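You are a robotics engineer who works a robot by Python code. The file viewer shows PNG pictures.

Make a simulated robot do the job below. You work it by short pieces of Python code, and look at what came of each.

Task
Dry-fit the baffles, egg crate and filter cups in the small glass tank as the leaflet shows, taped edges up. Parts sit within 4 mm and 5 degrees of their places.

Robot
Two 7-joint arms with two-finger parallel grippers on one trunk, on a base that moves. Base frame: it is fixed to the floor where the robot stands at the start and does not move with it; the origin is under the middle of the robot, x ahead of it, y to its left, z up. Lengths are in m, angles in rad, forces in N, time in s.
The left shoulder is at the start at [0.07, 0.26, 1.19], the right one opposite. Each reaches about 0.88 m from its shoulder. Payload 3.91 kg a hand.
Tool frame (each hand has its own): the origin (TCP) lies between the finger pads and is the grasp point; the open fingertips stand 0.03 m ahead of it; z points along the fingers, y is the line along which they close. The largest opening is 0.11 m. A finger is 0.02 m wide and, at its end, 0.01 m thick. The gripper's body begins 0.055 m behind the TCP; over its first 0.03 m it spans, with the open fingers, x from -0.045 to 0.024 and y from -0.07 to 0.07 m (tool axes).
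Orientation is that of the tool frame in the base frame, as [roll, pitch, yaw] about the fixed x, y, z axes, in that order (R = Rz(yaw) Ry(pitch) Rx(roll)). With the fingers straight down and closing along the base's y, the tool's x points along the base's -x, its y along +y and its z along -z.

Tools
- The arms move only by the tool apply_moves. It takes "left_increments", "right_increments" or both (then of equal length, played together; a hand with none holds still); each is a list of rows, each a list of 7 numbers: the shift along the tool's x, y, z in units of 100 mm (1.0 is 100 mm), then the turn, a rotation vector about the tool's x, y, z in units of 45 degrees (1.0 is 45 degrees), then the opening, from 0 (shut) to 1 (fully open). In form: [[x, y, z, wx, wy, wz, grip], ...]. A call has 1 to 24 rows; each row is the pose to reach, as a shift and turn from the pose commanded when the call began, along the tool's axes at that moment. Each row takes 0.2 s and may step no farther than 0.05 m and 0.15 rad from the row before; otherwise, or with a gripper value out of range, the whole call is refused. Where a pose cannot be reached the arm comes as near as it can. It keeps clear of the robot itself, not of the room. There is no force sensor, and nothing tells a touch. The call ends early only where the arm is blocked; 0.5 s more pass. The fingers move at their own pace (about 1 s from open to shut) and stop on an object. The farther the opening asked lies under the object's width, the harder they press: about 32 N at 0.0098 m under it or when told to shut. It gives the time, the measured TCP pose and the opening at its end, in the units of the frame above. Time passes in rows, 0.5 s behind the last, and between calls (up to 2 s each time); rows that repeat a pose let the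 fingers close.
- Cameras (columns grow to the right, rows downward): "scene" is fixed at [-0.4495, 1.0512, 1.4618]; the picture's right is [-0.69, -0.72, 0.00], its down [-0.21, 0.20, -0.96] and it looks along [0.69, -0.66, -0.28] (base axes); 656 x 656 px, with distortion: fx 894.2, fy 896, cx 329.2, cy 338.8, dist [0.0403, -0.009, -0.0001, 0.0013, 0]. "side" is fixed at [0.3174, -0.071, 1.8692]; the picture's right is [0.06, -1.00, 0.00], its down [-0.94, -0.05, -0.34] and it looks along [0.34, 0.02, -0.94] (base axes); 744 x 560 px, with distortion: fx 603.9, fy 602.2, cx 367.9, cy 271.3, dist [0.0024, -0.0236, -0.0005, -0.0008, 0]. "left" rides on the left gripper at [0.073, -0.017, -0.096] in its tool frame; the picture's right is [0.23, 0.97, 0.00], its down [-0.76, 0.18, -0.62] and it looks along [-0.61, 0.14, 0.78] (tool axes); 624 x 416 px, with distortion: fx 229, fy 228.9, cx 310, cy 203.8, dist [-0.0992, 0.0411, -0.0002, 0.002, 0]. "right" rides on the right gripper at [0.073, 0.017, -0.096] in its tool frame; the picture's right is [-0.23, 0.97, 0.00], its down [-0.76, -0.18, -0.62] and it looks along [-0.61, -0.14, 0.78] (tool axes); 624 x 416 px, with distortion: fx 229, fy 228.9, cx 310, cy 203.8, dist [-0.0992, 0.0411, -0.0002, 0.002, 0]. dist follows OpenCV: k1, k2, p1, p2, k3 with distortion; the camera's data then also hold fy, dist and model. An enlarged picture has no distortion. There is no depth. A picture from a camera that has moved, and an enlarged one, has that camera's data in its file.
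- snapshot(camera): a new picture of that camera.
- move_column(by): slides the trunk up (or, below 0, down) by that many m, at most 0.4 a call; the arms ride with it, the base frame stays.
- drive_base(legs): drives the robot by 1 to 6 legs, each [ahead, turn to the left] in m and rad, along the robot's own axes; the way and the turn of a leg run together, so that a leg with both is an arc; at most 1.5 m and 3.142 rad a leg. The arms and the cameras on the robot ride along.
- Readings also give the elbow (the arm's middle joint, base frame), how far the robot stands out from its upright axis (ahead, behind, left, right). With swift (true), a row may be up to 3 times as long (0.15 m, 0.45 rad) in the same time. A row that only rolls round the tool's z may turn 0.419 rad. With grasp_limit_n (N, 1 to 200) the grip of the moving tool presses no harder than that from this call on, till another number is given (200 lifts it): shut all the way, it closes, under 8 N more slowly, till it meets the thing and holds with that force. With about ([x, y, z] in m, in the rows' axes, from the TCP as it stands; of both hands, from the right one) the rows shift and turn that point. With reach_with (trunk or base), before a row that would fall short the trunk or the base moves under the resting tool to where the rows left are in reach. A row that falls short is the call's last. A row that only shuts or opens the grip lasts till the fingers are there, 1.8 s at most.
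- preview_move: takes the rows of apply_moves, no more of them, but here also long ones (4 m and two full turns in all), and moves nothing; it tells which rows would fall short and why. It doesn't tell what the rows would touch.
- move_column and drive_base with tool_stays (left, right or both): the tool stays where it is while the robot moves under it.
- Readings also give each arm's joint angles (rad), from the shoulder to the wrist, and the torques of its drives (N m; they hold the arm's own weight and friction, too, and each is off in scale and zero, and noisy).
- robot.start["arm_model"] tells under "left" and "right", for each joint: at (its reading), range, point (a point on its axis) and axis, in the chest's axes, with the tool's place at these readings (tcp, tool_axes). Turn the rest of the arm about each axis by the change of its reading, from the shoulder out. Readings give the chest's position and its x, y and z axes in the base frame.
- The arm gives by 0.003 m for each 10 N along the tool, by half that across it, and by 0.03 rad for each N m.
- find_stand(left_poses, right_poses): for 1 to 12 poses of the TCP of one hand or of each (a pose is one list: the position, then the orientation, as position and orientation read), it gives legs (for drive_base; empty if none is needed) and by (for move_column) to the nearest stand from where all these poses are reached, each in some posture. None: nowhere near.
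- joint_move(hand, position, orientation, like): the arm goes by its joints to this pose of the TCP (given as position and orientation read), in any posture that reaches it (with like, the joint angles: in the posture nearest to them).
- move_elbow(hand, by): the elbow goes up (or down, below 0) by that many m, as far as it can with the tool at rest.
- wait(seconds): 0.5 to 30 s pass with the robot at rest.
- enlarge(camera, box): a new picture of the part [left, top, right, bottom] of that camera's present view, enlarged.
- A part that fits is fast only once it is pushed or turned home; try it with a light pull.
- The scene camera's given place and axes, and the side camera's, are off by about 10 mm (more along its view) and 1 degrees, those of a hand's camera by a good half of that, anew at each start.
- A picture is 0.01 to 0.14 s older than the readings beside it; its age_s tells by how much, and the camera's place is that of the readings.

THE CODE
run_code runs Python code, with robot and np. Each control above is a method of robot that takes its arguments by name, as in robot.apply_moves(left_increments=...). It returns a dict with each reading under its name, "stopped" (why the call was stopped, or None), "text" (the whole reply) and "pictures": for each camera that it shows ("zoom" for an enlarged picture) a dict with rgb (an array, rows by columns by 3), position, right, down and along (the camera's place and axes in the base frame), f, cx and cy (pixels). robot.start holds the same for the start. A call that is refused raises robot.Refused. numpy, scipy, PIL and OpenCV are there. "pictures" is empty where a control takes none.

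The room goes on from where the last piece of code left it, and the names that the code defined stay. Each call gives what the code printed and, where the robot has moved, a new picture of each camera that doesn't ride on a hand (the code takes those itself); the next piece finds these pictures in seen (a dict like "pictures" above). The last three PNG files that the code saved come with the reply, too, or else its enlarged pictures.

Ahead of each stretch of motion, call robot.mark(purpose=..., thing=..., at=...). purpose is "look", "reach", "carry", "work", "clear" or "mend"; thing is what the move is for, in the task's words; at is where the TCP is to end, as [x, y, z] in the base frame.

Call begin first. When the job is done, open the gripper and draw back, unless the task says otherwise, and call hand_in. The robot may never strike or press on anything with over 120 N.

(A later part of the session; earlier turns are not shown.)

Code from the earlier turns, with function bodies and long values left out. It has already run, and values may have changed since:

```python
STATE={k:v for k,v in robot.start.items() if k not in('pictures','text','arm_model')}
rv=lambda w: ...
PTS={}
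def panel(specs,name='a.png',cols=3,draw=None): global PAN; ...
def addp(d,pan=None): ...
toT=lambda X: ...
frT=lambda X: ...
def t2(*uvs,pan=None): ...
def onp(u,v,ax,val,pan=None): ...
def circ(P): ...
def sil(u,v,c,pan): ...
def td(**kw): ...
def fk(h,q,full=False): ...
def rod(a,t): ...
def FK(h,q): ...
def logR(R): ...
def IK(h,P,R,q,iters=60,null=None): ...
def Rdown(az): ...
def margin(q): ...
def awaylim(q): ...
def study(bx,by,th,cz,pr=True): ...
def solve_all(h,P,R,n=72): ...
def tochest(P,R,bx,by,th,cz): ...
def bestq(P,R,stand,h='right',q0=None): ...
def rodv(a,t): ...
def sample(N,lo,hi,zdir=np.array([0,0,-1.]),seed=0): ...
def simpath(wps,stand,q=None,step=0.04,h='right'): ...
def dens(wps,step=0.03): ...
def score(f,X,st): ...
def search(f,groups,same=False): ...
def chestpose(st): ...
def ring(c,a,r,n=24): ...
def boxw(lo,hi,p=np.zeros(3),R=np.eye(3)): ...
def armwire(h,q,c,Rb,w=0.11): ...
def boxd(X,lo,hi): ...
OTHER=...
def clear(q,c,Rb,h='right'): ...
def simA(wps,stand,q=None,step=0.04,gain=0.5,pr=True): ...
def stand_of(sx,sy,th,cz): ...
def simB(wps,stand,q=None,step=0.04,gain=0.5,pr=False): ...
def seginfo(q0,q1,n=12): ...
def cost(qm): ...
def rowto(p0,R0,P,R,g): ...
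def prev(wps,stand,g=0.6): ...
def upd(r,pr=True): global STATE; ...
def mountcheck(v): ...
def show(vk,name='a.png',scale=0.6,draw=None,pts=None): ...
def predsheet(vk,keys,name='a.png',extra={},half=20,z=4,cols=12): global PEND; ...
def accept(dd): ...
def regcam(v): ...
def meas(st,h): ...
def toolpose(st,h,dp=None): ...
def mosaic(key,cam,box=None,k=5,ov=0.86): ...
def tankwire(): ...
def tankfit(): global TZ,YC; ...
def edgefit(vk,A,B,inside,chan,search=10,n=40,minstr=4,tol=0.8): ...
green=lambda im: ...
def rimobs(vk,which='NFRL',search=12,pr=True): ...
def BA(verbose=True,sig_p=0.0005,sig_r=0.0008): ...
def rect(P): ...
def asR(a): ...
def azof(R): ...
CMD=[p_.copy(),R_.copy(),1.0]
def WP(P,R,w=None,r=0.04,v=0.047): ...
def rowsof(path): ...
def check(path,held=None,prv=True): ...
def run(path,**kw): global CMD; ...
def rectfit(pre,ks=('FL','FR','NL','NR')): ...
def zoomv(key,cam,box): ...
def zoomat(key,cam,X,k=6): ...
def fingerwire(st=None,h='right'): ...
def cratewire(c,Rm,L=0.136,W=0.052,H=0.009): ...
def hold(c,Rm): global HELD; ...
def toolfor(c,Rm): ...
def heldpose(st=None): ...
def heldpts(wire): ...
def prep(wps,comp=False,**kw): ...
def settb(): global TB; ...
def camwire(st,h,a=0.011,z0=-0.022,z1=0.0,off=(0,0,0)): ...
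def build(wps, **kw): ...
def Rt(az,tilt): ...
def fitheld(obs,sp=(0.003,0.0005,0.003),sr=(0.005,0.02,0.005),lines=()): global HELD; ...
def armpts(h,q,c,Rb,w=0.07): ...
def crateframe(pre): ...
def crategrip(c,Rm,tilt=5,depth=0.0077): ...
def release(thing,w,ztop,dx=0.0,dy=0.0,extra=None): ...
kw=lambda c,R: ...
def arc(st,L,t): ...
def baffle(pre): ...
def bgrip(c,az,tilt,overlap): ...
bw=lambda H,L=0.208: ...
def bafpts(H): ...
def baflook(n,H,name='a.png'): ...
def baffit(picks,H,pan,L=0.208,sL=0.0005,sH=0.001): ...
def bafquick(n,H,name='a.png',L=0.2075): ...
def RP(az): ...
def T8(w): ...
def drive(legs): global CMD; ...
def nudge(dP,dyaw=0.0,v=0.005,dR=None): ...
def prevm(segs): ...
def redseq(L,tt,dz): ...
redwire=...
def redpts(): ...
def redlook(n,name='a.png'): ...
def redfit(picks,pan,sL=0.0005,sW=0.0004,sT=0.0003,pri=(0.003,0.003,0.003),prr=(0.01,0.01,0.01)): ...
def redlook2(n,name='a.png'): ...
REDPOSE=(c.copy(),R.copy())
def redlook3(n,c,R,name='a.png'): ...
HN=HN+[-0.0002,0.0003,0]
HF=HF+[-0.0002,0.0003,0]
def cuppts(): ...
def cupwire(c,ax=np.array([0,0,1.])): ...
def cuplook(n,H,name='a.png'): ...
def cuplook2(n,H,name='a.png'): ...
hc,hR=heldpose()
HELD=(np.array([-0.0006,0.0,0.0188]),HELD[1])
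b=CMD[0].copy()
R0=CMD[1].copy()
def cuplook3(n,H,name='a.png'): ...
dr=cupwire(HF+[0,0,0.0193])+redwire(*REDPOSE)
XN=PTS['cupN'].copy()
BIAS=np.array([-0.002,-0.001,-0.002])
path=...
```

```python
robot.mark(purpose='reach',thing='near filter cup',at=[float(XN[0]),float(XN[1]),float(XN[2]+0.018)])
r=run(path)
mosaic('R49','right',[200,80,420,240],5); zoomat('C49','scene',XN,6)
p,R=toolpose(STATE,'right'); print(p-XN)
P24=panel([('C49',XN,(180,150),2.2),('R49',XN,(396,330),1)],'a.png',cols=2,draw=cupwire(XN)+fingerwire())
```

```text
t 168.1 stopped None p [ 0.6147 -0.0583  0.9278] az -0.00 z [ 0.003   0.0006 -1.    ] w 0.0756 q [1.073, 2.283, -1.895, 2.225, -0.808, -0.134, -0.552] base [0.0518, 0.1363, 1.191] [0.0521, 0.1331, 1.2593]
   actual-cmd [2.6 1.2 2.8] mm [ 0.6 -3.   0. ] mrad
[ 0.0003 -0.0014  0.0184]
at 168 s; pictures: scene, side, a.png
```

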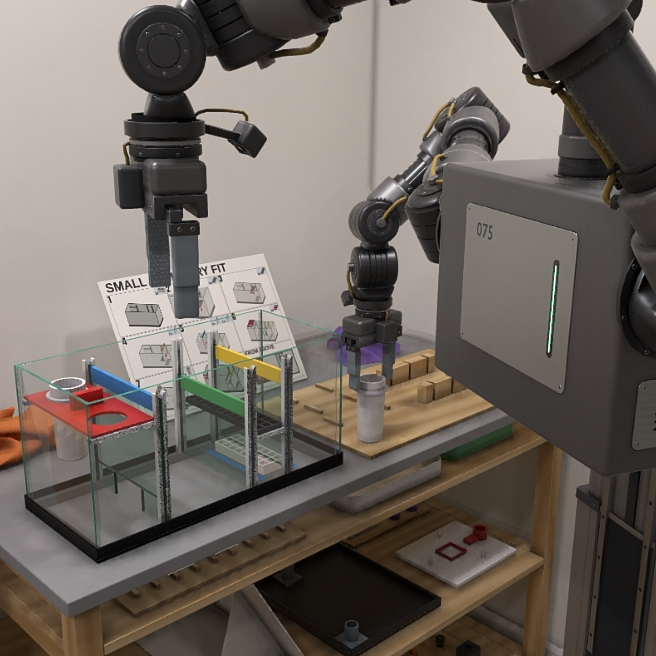

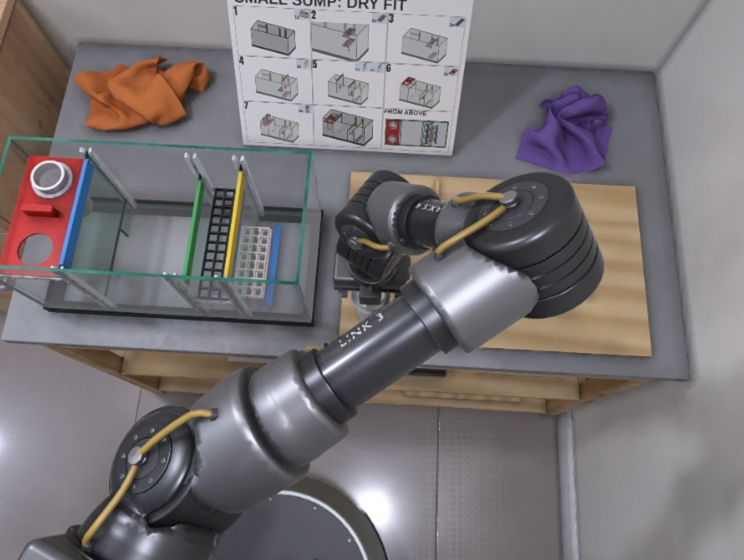

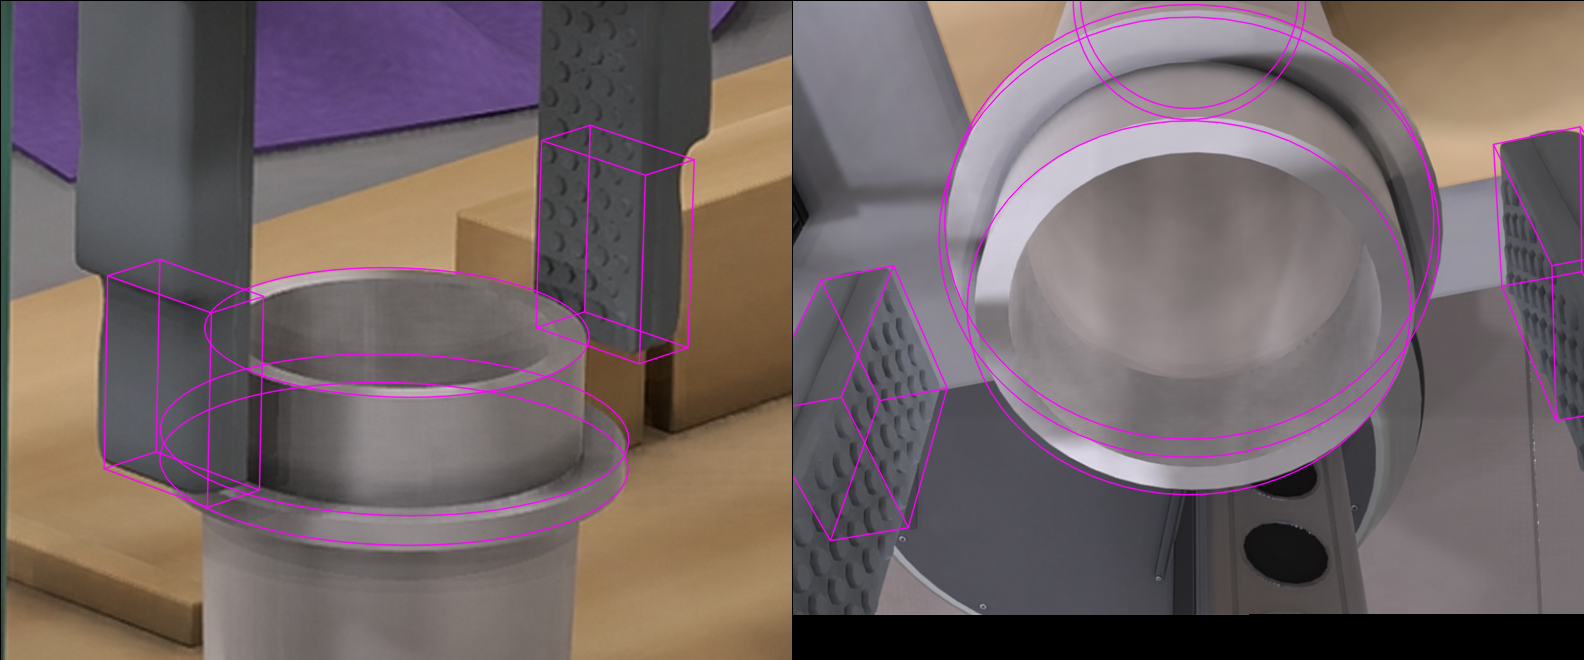

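```python
r=run([(CMD[0].copy(),CMD[1].copy(),0.0)])
w=STATE['right_width']; print(w)
if 0.048<w<0.056:
    HELD=(np.array([0.0,0.0,0.0187]),toolpose(STATE,'right')[1].T@Rdown(0))
    robot.mark(purpose='carry',thing='near filter cup',at=[float(HN[0]),float(HN[1]),float(HN[2]+0.0193+0.0187)])
    b=CMD[0]-BIAS
    path=prep([WP(b+[0,0,0.05],0,v=0.025)],v0=0.006,vend=0.02); r=run(path)
    mosaic('R50','right',[200,60,420,240],5); hc,hR=heldpose(); zoomat('C50','scene',hc-[0,0,0.055],6)
    P19=panel([('C50',hc-[0,0,0.06],(170,290),1.4),('R50',hc-[0,0,0.02],(400,400),1)],'a.png',cols=2,draw=cupwire(hc,-hR[:,2])+fingerwire())
    BIAS=np.array([-0.002,-0.003,-0.001])
    Pt,Rtgt=toolfor(HN+[0,0,0.119+0.010],Rdown(0)); Rtgt=rv([0.002,0,0])@Rtgt; print(Pt)
    b=CMD[0]-BIAS
    for via in ((0.72,-0.02),(0.68,-0.03),(0.65,-0.03)):
        path=prep([WP((b[0]+0.008,b[1],1.05),0,r=0.05),WP((via[0],via[1],1.18),0,r=0.05),WP((Pt[0],Pt[1],1.185),Rtgt,r=0.035),WP(Pt,Rtgt,v=0.025)],v0=0.012,vend=0.006)
        print(via,check(path,cuppts()))
```

```text
t 169.3 stopped None p [ 0.6145 -0.0583  0.9283] az 0.00 z [ 0.004  -0.0016 -1.    ] w 0.0516 q [1.07, 2.283, -1.894, 2.227, -0.808, -0.136, -0.55] base [0.0518, 0.1363, 1.191] [0.052, 0.1331, 1.2593]
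   actual-cmd [2.4 1.2 3.3] mm [-1.6 -4.  -0. ] mrad
0.0516
t 170.4 stopped None p [ 0.6142 -0.0598  0.9795] az 0.00 z [ 0.003  -0.0016 -1.    ] w 0.0516 q [0.99, 2.374, -1.712, 2.286, -0.885, -0.03, -0.511] base [0.0518, 0.1363, 1.191] [0.0513, 0.1316, 1.2614]
   actual-cmd [ 2.1 -0.3  4.5] mm [-1.6 -3.  -0. ] mrad
[0.6335 0.4679 1.117 ]
rows 20 arm (0.056, 'body', 'tank', [0.614, -0.06, 0.994]) fingers/load (0.0193, 'tank', [0.631, 0.465, 1.116]) q [-0.71  2.55  0.37  1.74 -0.85  0.57  0.55]
every row is in reach
(0.72, -0.02) True
rows 20 arm (0.056, 'body', 'tank', [0.614, -0.06, 0.993]) fingers/load (0.0193, 'tank', [0.631, 0.465, 1.116]) q [-0.71  2.55  0.36  1.74 -0.85  0.57  0.55]
every row is in reach
(0.68, -0.03) True
rows 20 arm (0.056, 'body', 'tank', [0.614, -0.06, 0.993]) fingers/load (0.0193, 'tank', [0.631, 0.465, 1.116]) q [-0.71  2.55  0.37  1.74 -0.85  0.57  0.55]
every row is in reach
(0.65, -0.03) True
at 170 s; pictures: scene, side, a.png
```

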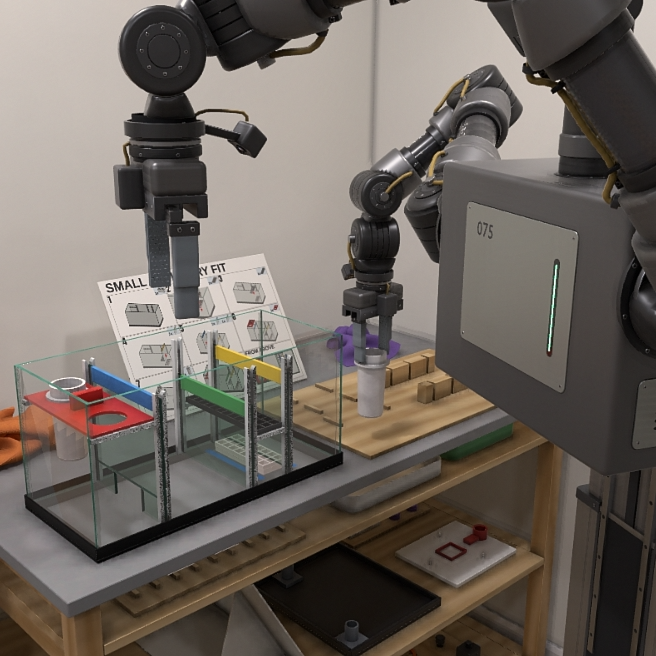

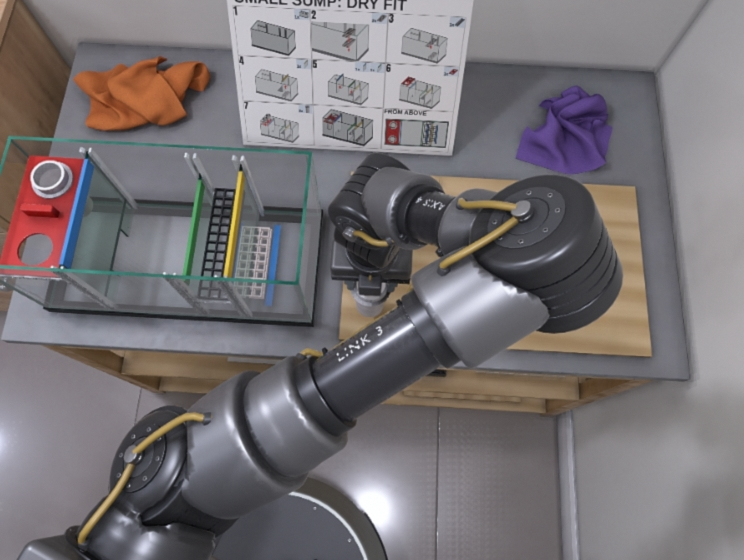

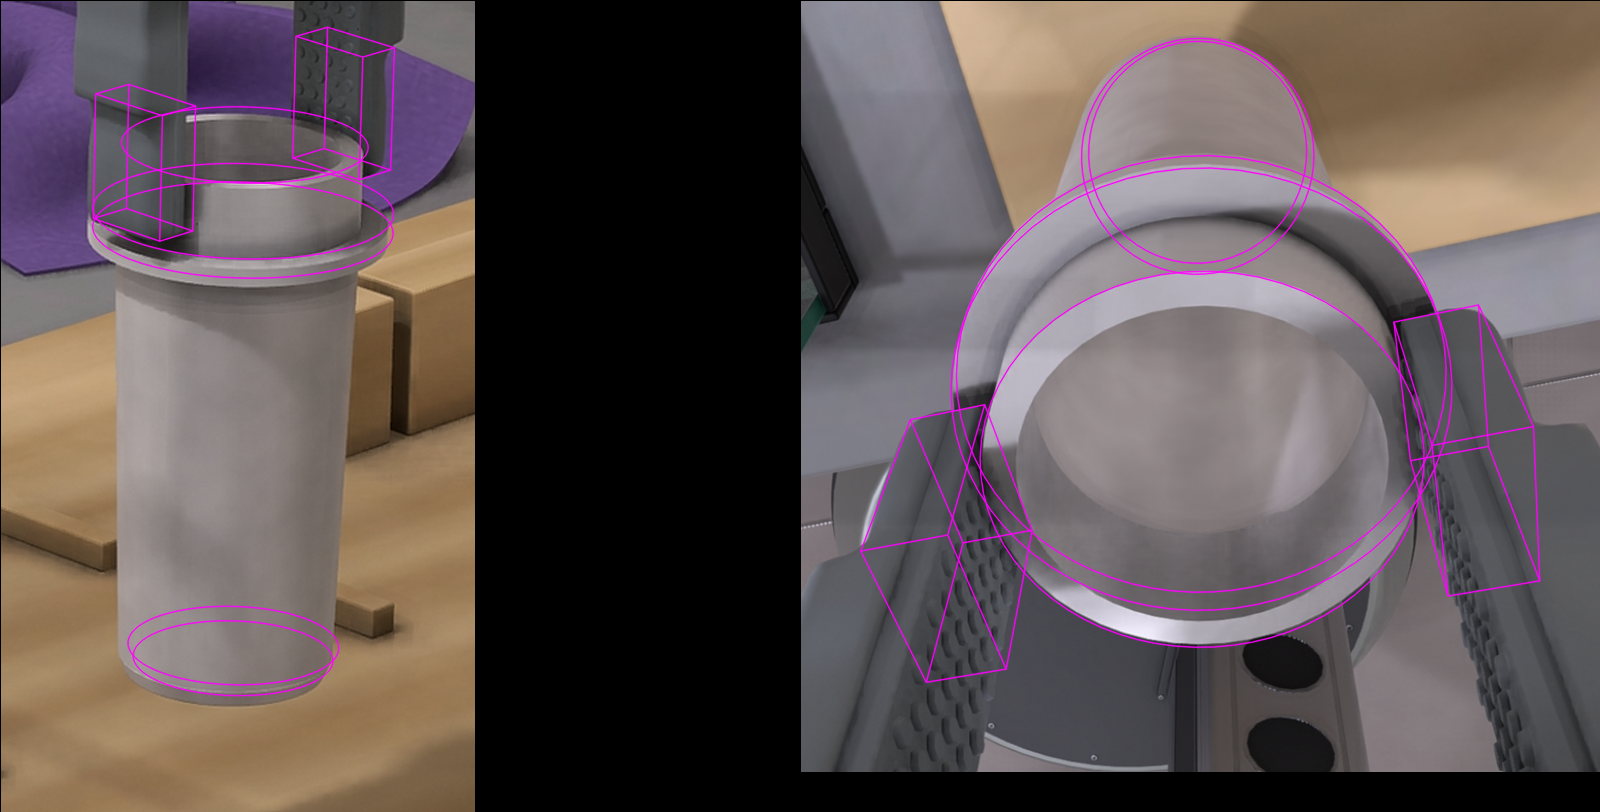

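```python
path=prep([WP((b[0]+0.008,b[1],1.05),0,r=0.05),WP((0.67,-0.035,1.182),0,r=0.05),WP((Pt[0],Pt[1],1.185),Rtgt,r=0.035),WP(Pt,Rtgt,v=0.025)],v0=0.012,vend=0.006)
assert check(path,cuppts()); print(np.round([p[0] for p in path[:9]],3))
r=run(path)
def cuplook(n,H,name='a.png'):
    mosaic(f'R{n}','right',[200,40,420,240],5)
    hc,hR=heldpose(); bt=hc+hR[:,2]*0.117
    print('top-hole',hc-H,'bottom-hole',bt-H)
    zoomat(f'Ct{n}','scene',hc-[0,0,0.015],6); zoomat(f'Cb{n}','scene',bt,6); zoomat(f'Sb{n}','side',bt,6)
    return panel([(f'Ct{n}',hc-[0,0,0.012],(170,130),2),(f'Cb{n}',bt,(170,130),2),(f'Sb{n}',bt+[0,0,0.01],(170,130),2),(f'R{n}',bt+[0,0,0.04],(340,260),1)],name,cols=2,draw=cupwire(hc,-hR[:,2])+[(ring(H,[0,0,1.],0.0277,64),(0,255,255))])
P25=cuplook(51,HN)
```

```text
rows 20 arm (0.056, 'body', 'tank', [0.614, -0.06, 0.993]) fingers/load (0.0193, 'tank', [0.631, 0.465, 1.116]) q [-0.71  2.55  0.37  1.74 -0.85  0.57  0.55]
every row is in reach
[[ 0.614 -0.06   0.993]
 [ 0.618 -0.059  1.025]
 [ 0.628 -0.056  1.067]
 [ 0.642 -0.05   1.11 ]
 [ 0.657 -0.04   1.152]
 [ 0.665 -0.007  1.179]
 [ 0.662  0.039  1.181]
 [ 0.659  0.084  1.182]
 [ 0.656  0.13   1.182]]
t 174.9 stopped None p [0.6329 0.4668 1.1175] az 0.00 z [ 0.003  -0.0016 -1.    ] w 0.0516 q [-0.799, 2.44, 0.613, 1.698, -1.108, 0.506, 0.452] base [0.0519, 0.1363, 1.191] [0.0526, 0.1328, 1.2595]
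   actual-cmd [1.4 1.9 1.5] mm [-2.  1.  0.] mrad
top-hole [-0.0014 -0.0019  0.1291] bottom-hole [-0.0015 -0.002   0.0121]
at 175 s; pictures: scene, side, a.png
```

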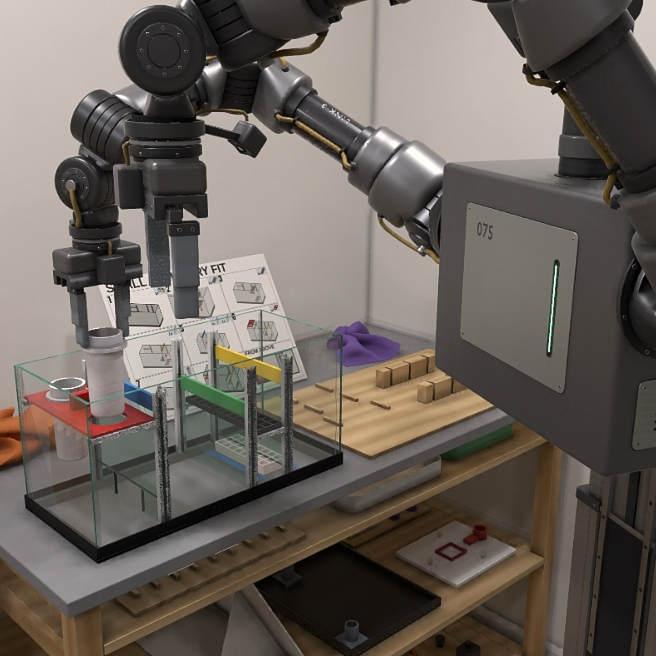

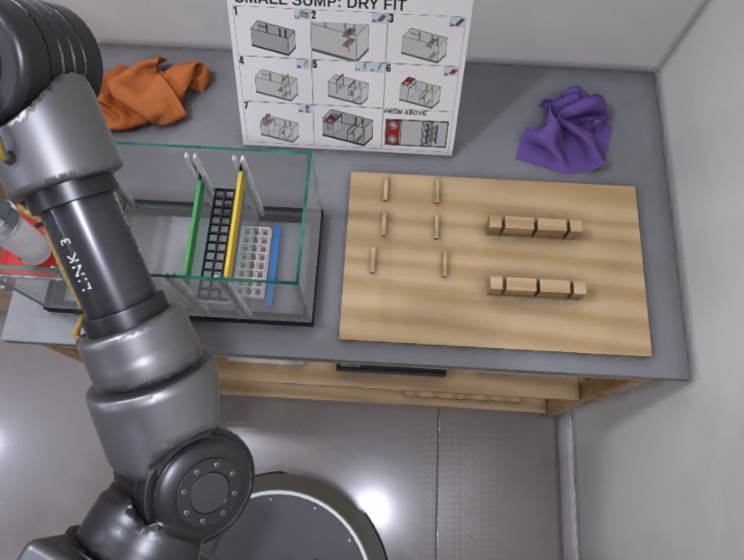

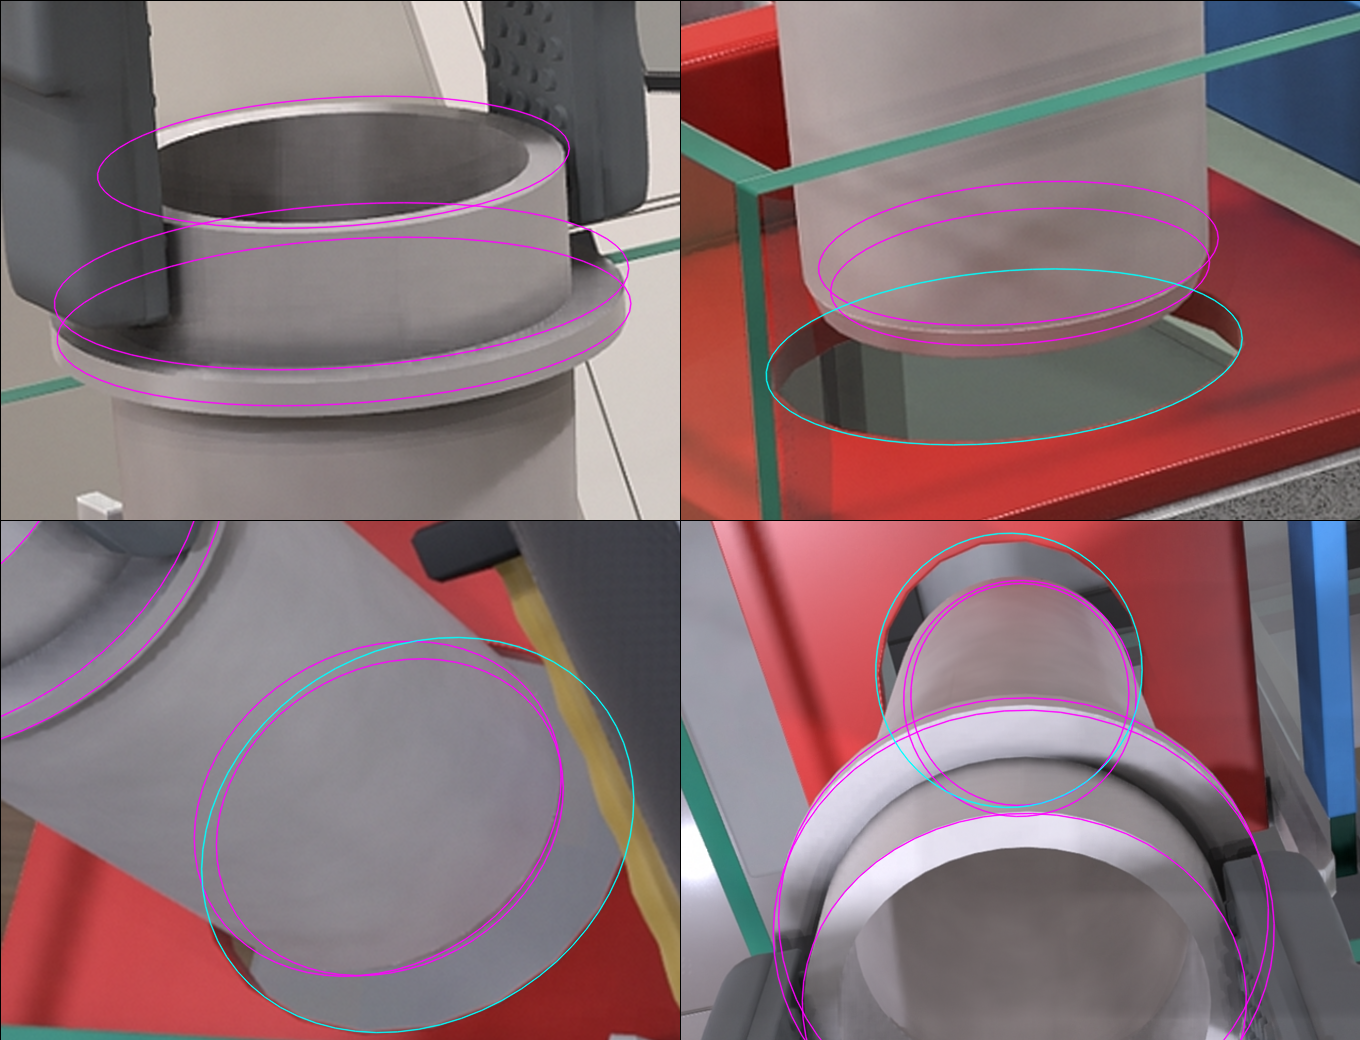

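```python
b=CMD[0].copy(); R0=CMD[1].copy()
path=[(b+[0.0005,0.0018,z],R0,0.0) for z in (-0.005,-0.015,-0.032,-0.052,-0.070,-0.080)]
r=run(path)
def cuplook2(n,H,name='a.png'):
    mosaic(f'R{n}','right',[200,40,420,240],5)
    hc,hR=heldpose(); bt=hc+hR[:,2]*0.117
    print('top-hole',hc-H,'bottom-hole',bt-H,'torques',STATE['right_joint torques'])
    zoomat(f'Ct{n}','scene',(hc+H)/2,6); zoomat(f'Sb{n}','side',H,6)
    return panel([(f'Ct{n}',(hc+H)/2,(170,170),1.8),(f'Sb{n}',H+[0,0,0.01],(170,170),1.8),(f'R{n}',(hc+H)/2,(306,306),1)],name,cols=3,draw=cupwire(hc,-hR[:,2])[:3]+[(ring(H,[0,0,1.],0.0277,64),(0,255,255))])
P26=cuplook2(52,HN)
```

```text
t 176.5 stopped None p [0.6333 0.4666 1.0383] az 0.00 z [ 0.003  -0.0016 -1.    ] w 0.0516 q [-0.972, 2.41, 0.623, 1.71, -1.004, 0.36, 0.487] base [0.0519, 0.1363, 1.191] [0.0521, 0.1315, 1.261]
   actual-cmd [ 1.3 -0.1  2.3] mm [-2.  1.  0.] mrad
top-hole [-0.0003 -0.0019  0.0499] bottom-hole [-0.0005 -0.0019 -0.0671] torques [24.41, 2.73, 8.05, -1.91, 0.38, 0.1, 0.02]
at 177 s; pictures: scene, side, a.png
```

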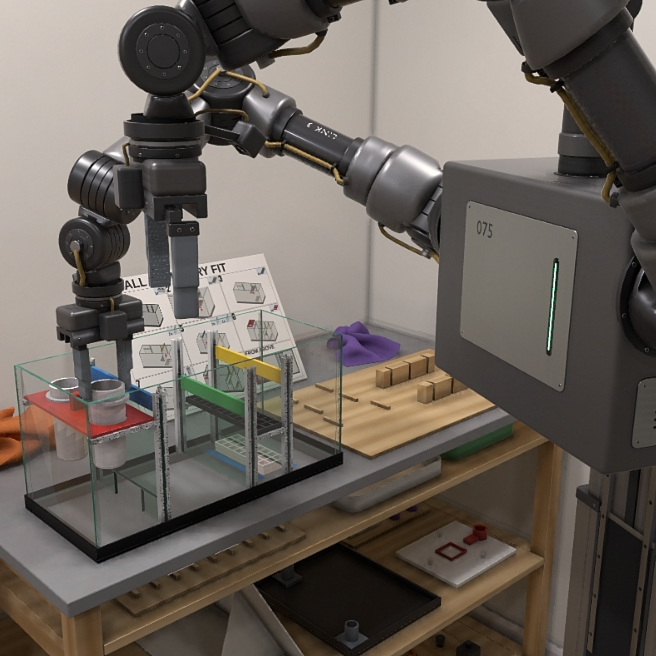

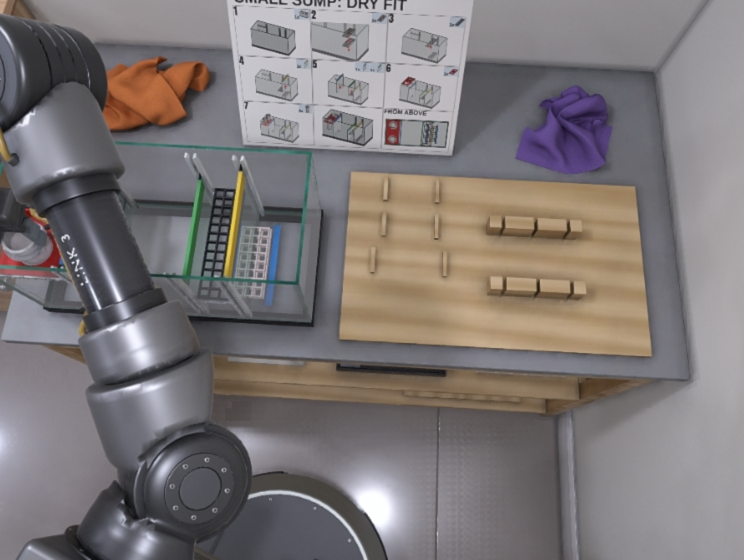

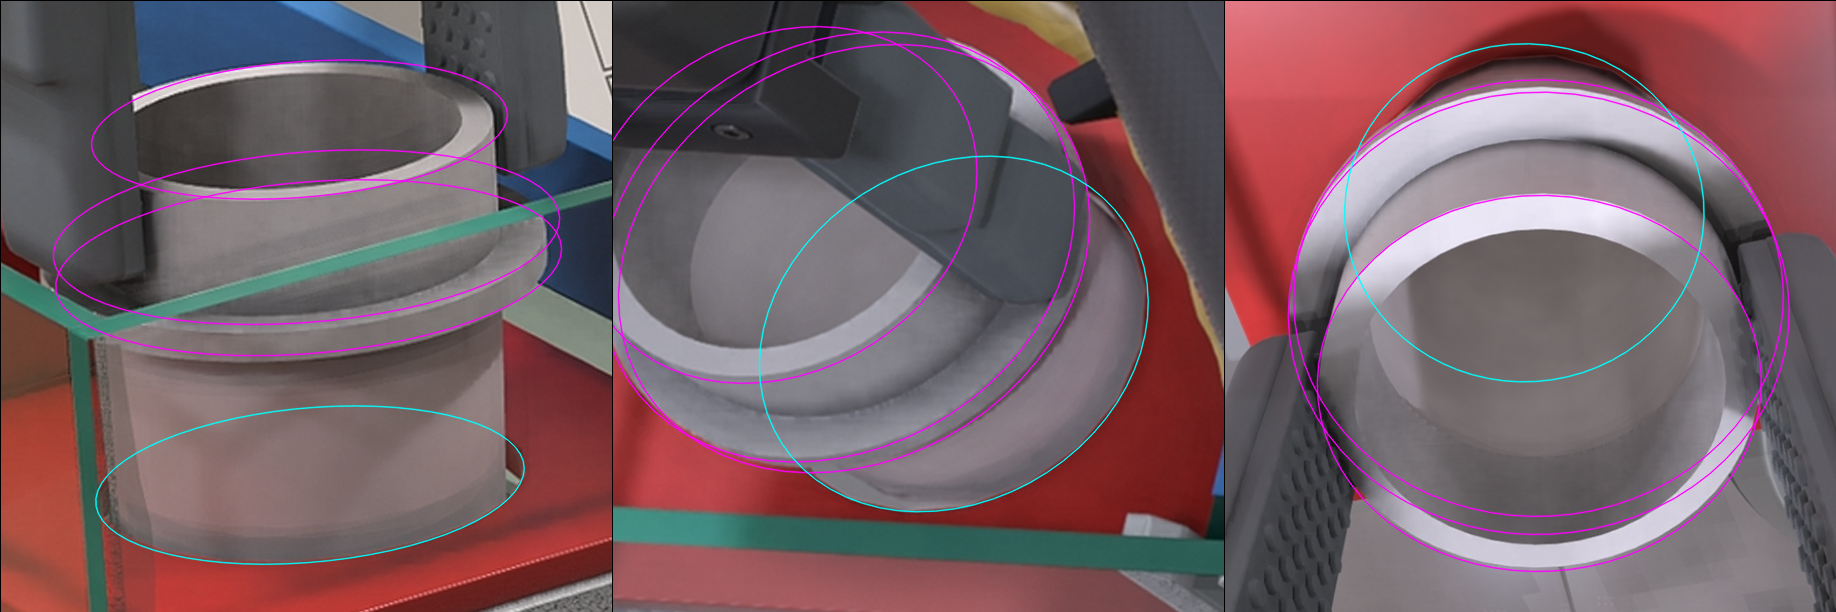

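```python
b=CMD[0].copy(); R0=CMD[1].copy()
path=[(b+[-0.0004,0.0005,z],R0,0.0) for z in (-0.005,-0.015,-0.025,-0.0308)]
r=run(path)
zoomat('Ct53','scene',HN+[0,0,0.012],6); zoomat('Sb53','side',HN,6)
print(STATE['right_joint torques'])
P27=panel([('Ct53',HN+[0,0,0.012],(190,150),2),('Sb53',HN+[0,0,0.012],(190,150),2)],'a.png',cols=2,draw=cupwire(HN+[0,0,0.0193])[:3])
```

```text
t 177.7 stopped None p [0.6338 0.4689 1.0099] az 0.11 z [ 0.004  -0.0046 -1.    ] w 0.0516 q [-1.033, 2.414, 0.616, 1.7, -0.958, 0.318, 0.494] base [0.0519, 0.1363, 1.191] [0.0515, 0.1315, 1.2609]
   actual-cmd [2.2 1.7 4.7] mm [-5. -0.  2.] mrad
[21.66, 2.34, 7.64, -0.95, 0.62, 0.25, -0.06]
at 178 s; pictures: scene, side, a.png
```

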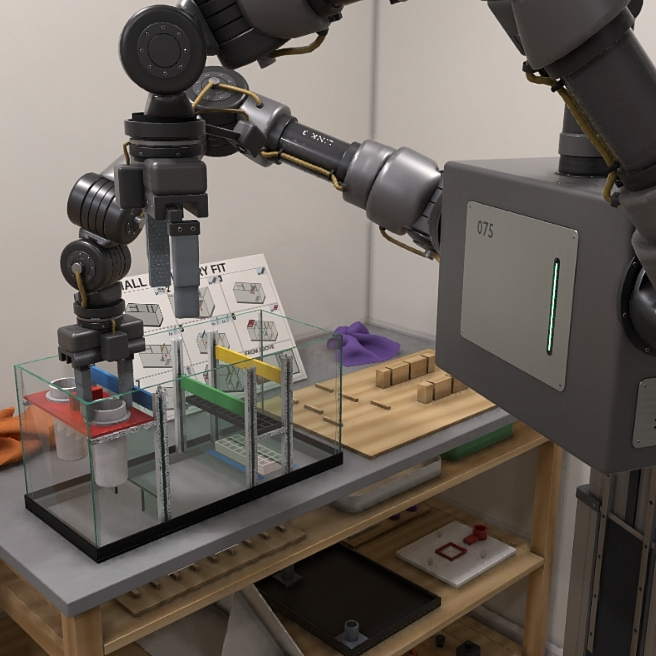

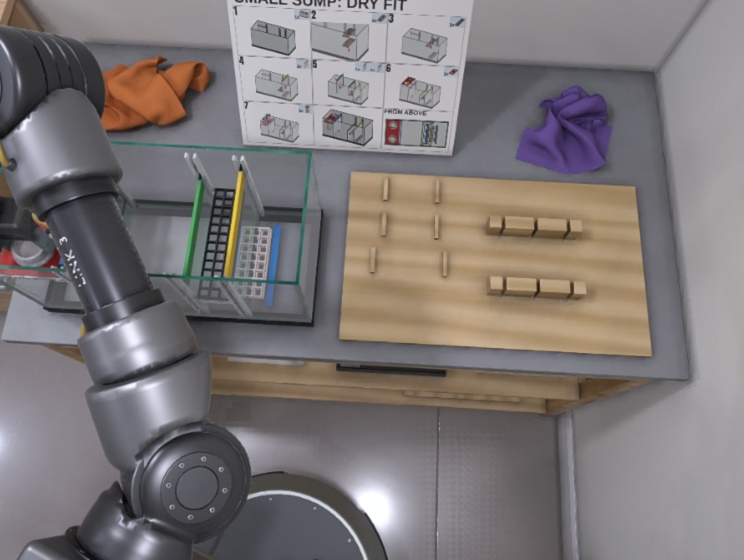

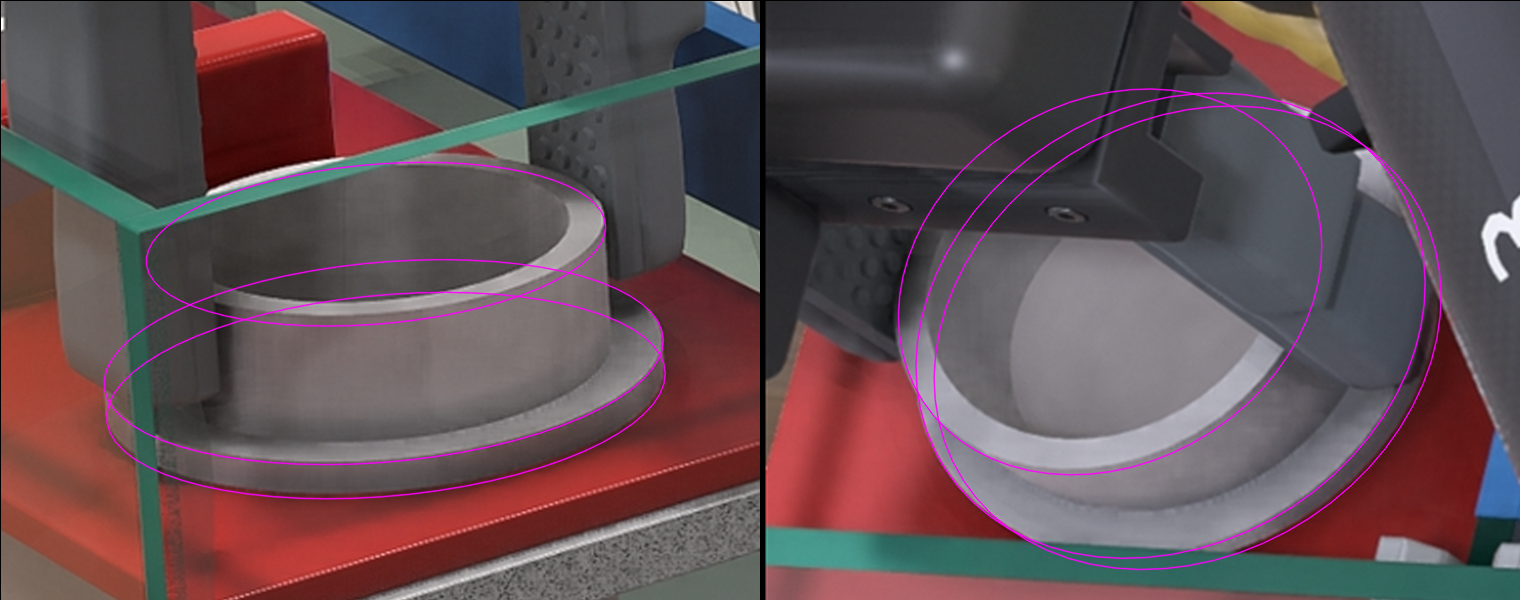

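```python
BIAS=np.zeros(3); p0=CMD[0].copy(); R0=CMD[1].copy(); keep=CMD[2]
path=[(p0.copy(),R0.copy(),0.062/0.11)]; CMD[2]=0.062/0.11
path+=prep([WP(p0+[0,0,0.02],R0,v=0.015,r=0.01),WP((p0[0],p0[1],1.10),R0,r=0.03),WP((0.60,0.42,1.19),R0,w=0.10)],v0=0.008,vend=0.012); CMD[2]=keep
print(np.round([np.r_[p[0],p[2]] for p in path],3))
print(check(path))
```

```text
[[0.632 0.467 1.005 0.564]
 [0.632 0.467 1.017 0.564]
 [0.632 0.467 1.032 0.564]
 [0.632 0.467 1.057 0.564]
 [0.63  0.465 1.094 0.564]
 [0.621 0.451 1.13  0.909]
 [0.612 0.437 1.157 0.909]
 [0.605 0.427 1.177 0.909]
 [0.6   0.42  1.19  0.909]]
rows 9 arm (0.04, 'body', 'tank', [0.632, 0.467, 1.005]) fingers/load (0.0097, 'tank', [0.632, 0.467, 1.032]) q [-0.53  2.44  0.53  1.89 -1.12  0.62  0.55]
every row is in reach
True
at 178 s; pictures: scene, side
```

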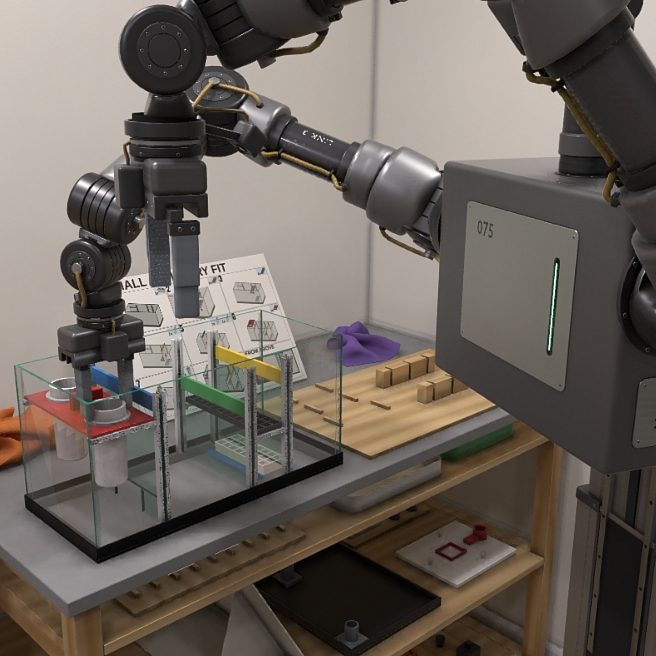

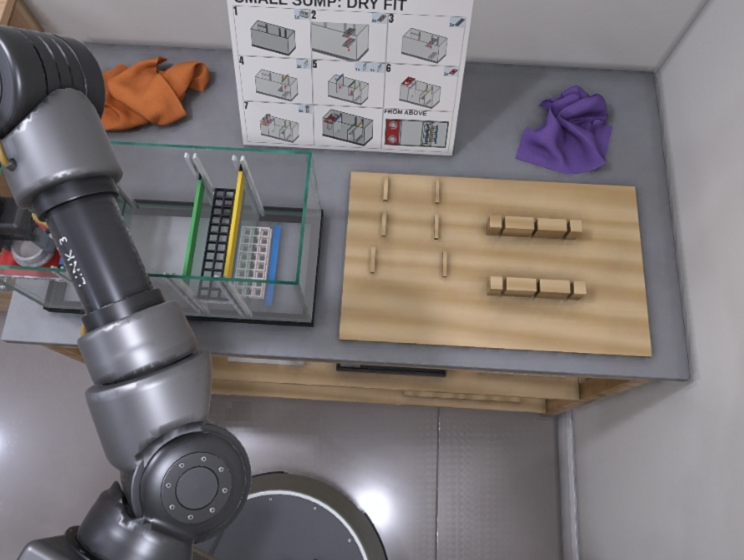

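```python
path=[(P,R,0.062/0.11 if i<6 else g) for i,(P,R,g) in enumerate(path)]
robot.mark(purpose='clear',thing='near filter cup',at=[0.60,0.42,1.19])
r=run(path)
mosaic('CF','scene',[0,300,360,580],3); mosaic('SF','side',[0,0,480,340],3); mosaic('RF','right',None,2)
show('CF','a.png',1.3); show('SF','b.png',1.0); show('RF','c.png',1.0,cupwire(HN+[0,0,0.0198])[:2]+cupwire(HF+[0,0,0.0198])[:2]+redwire(*REDPOSE)[:1])
```

```text
t 180.3 stopped None p [0.6026 0.4215 1.1916] az 0.11 z [ 0.002  -0.0006 -1.    ] w 0.0996 q [-0.574, 2.398, 0.641, 1.866, -1.236, 0.597, 0.506] base [0.0519, 0.1363, 1.191] [0.0524, 0.1305, 1.2599]
   actual-cmd [2.6 1.5 1.6] mm [-1.  2.  2.] mrad
at 180 s; pictures: scene, side, a.png, b.png, c.png
```

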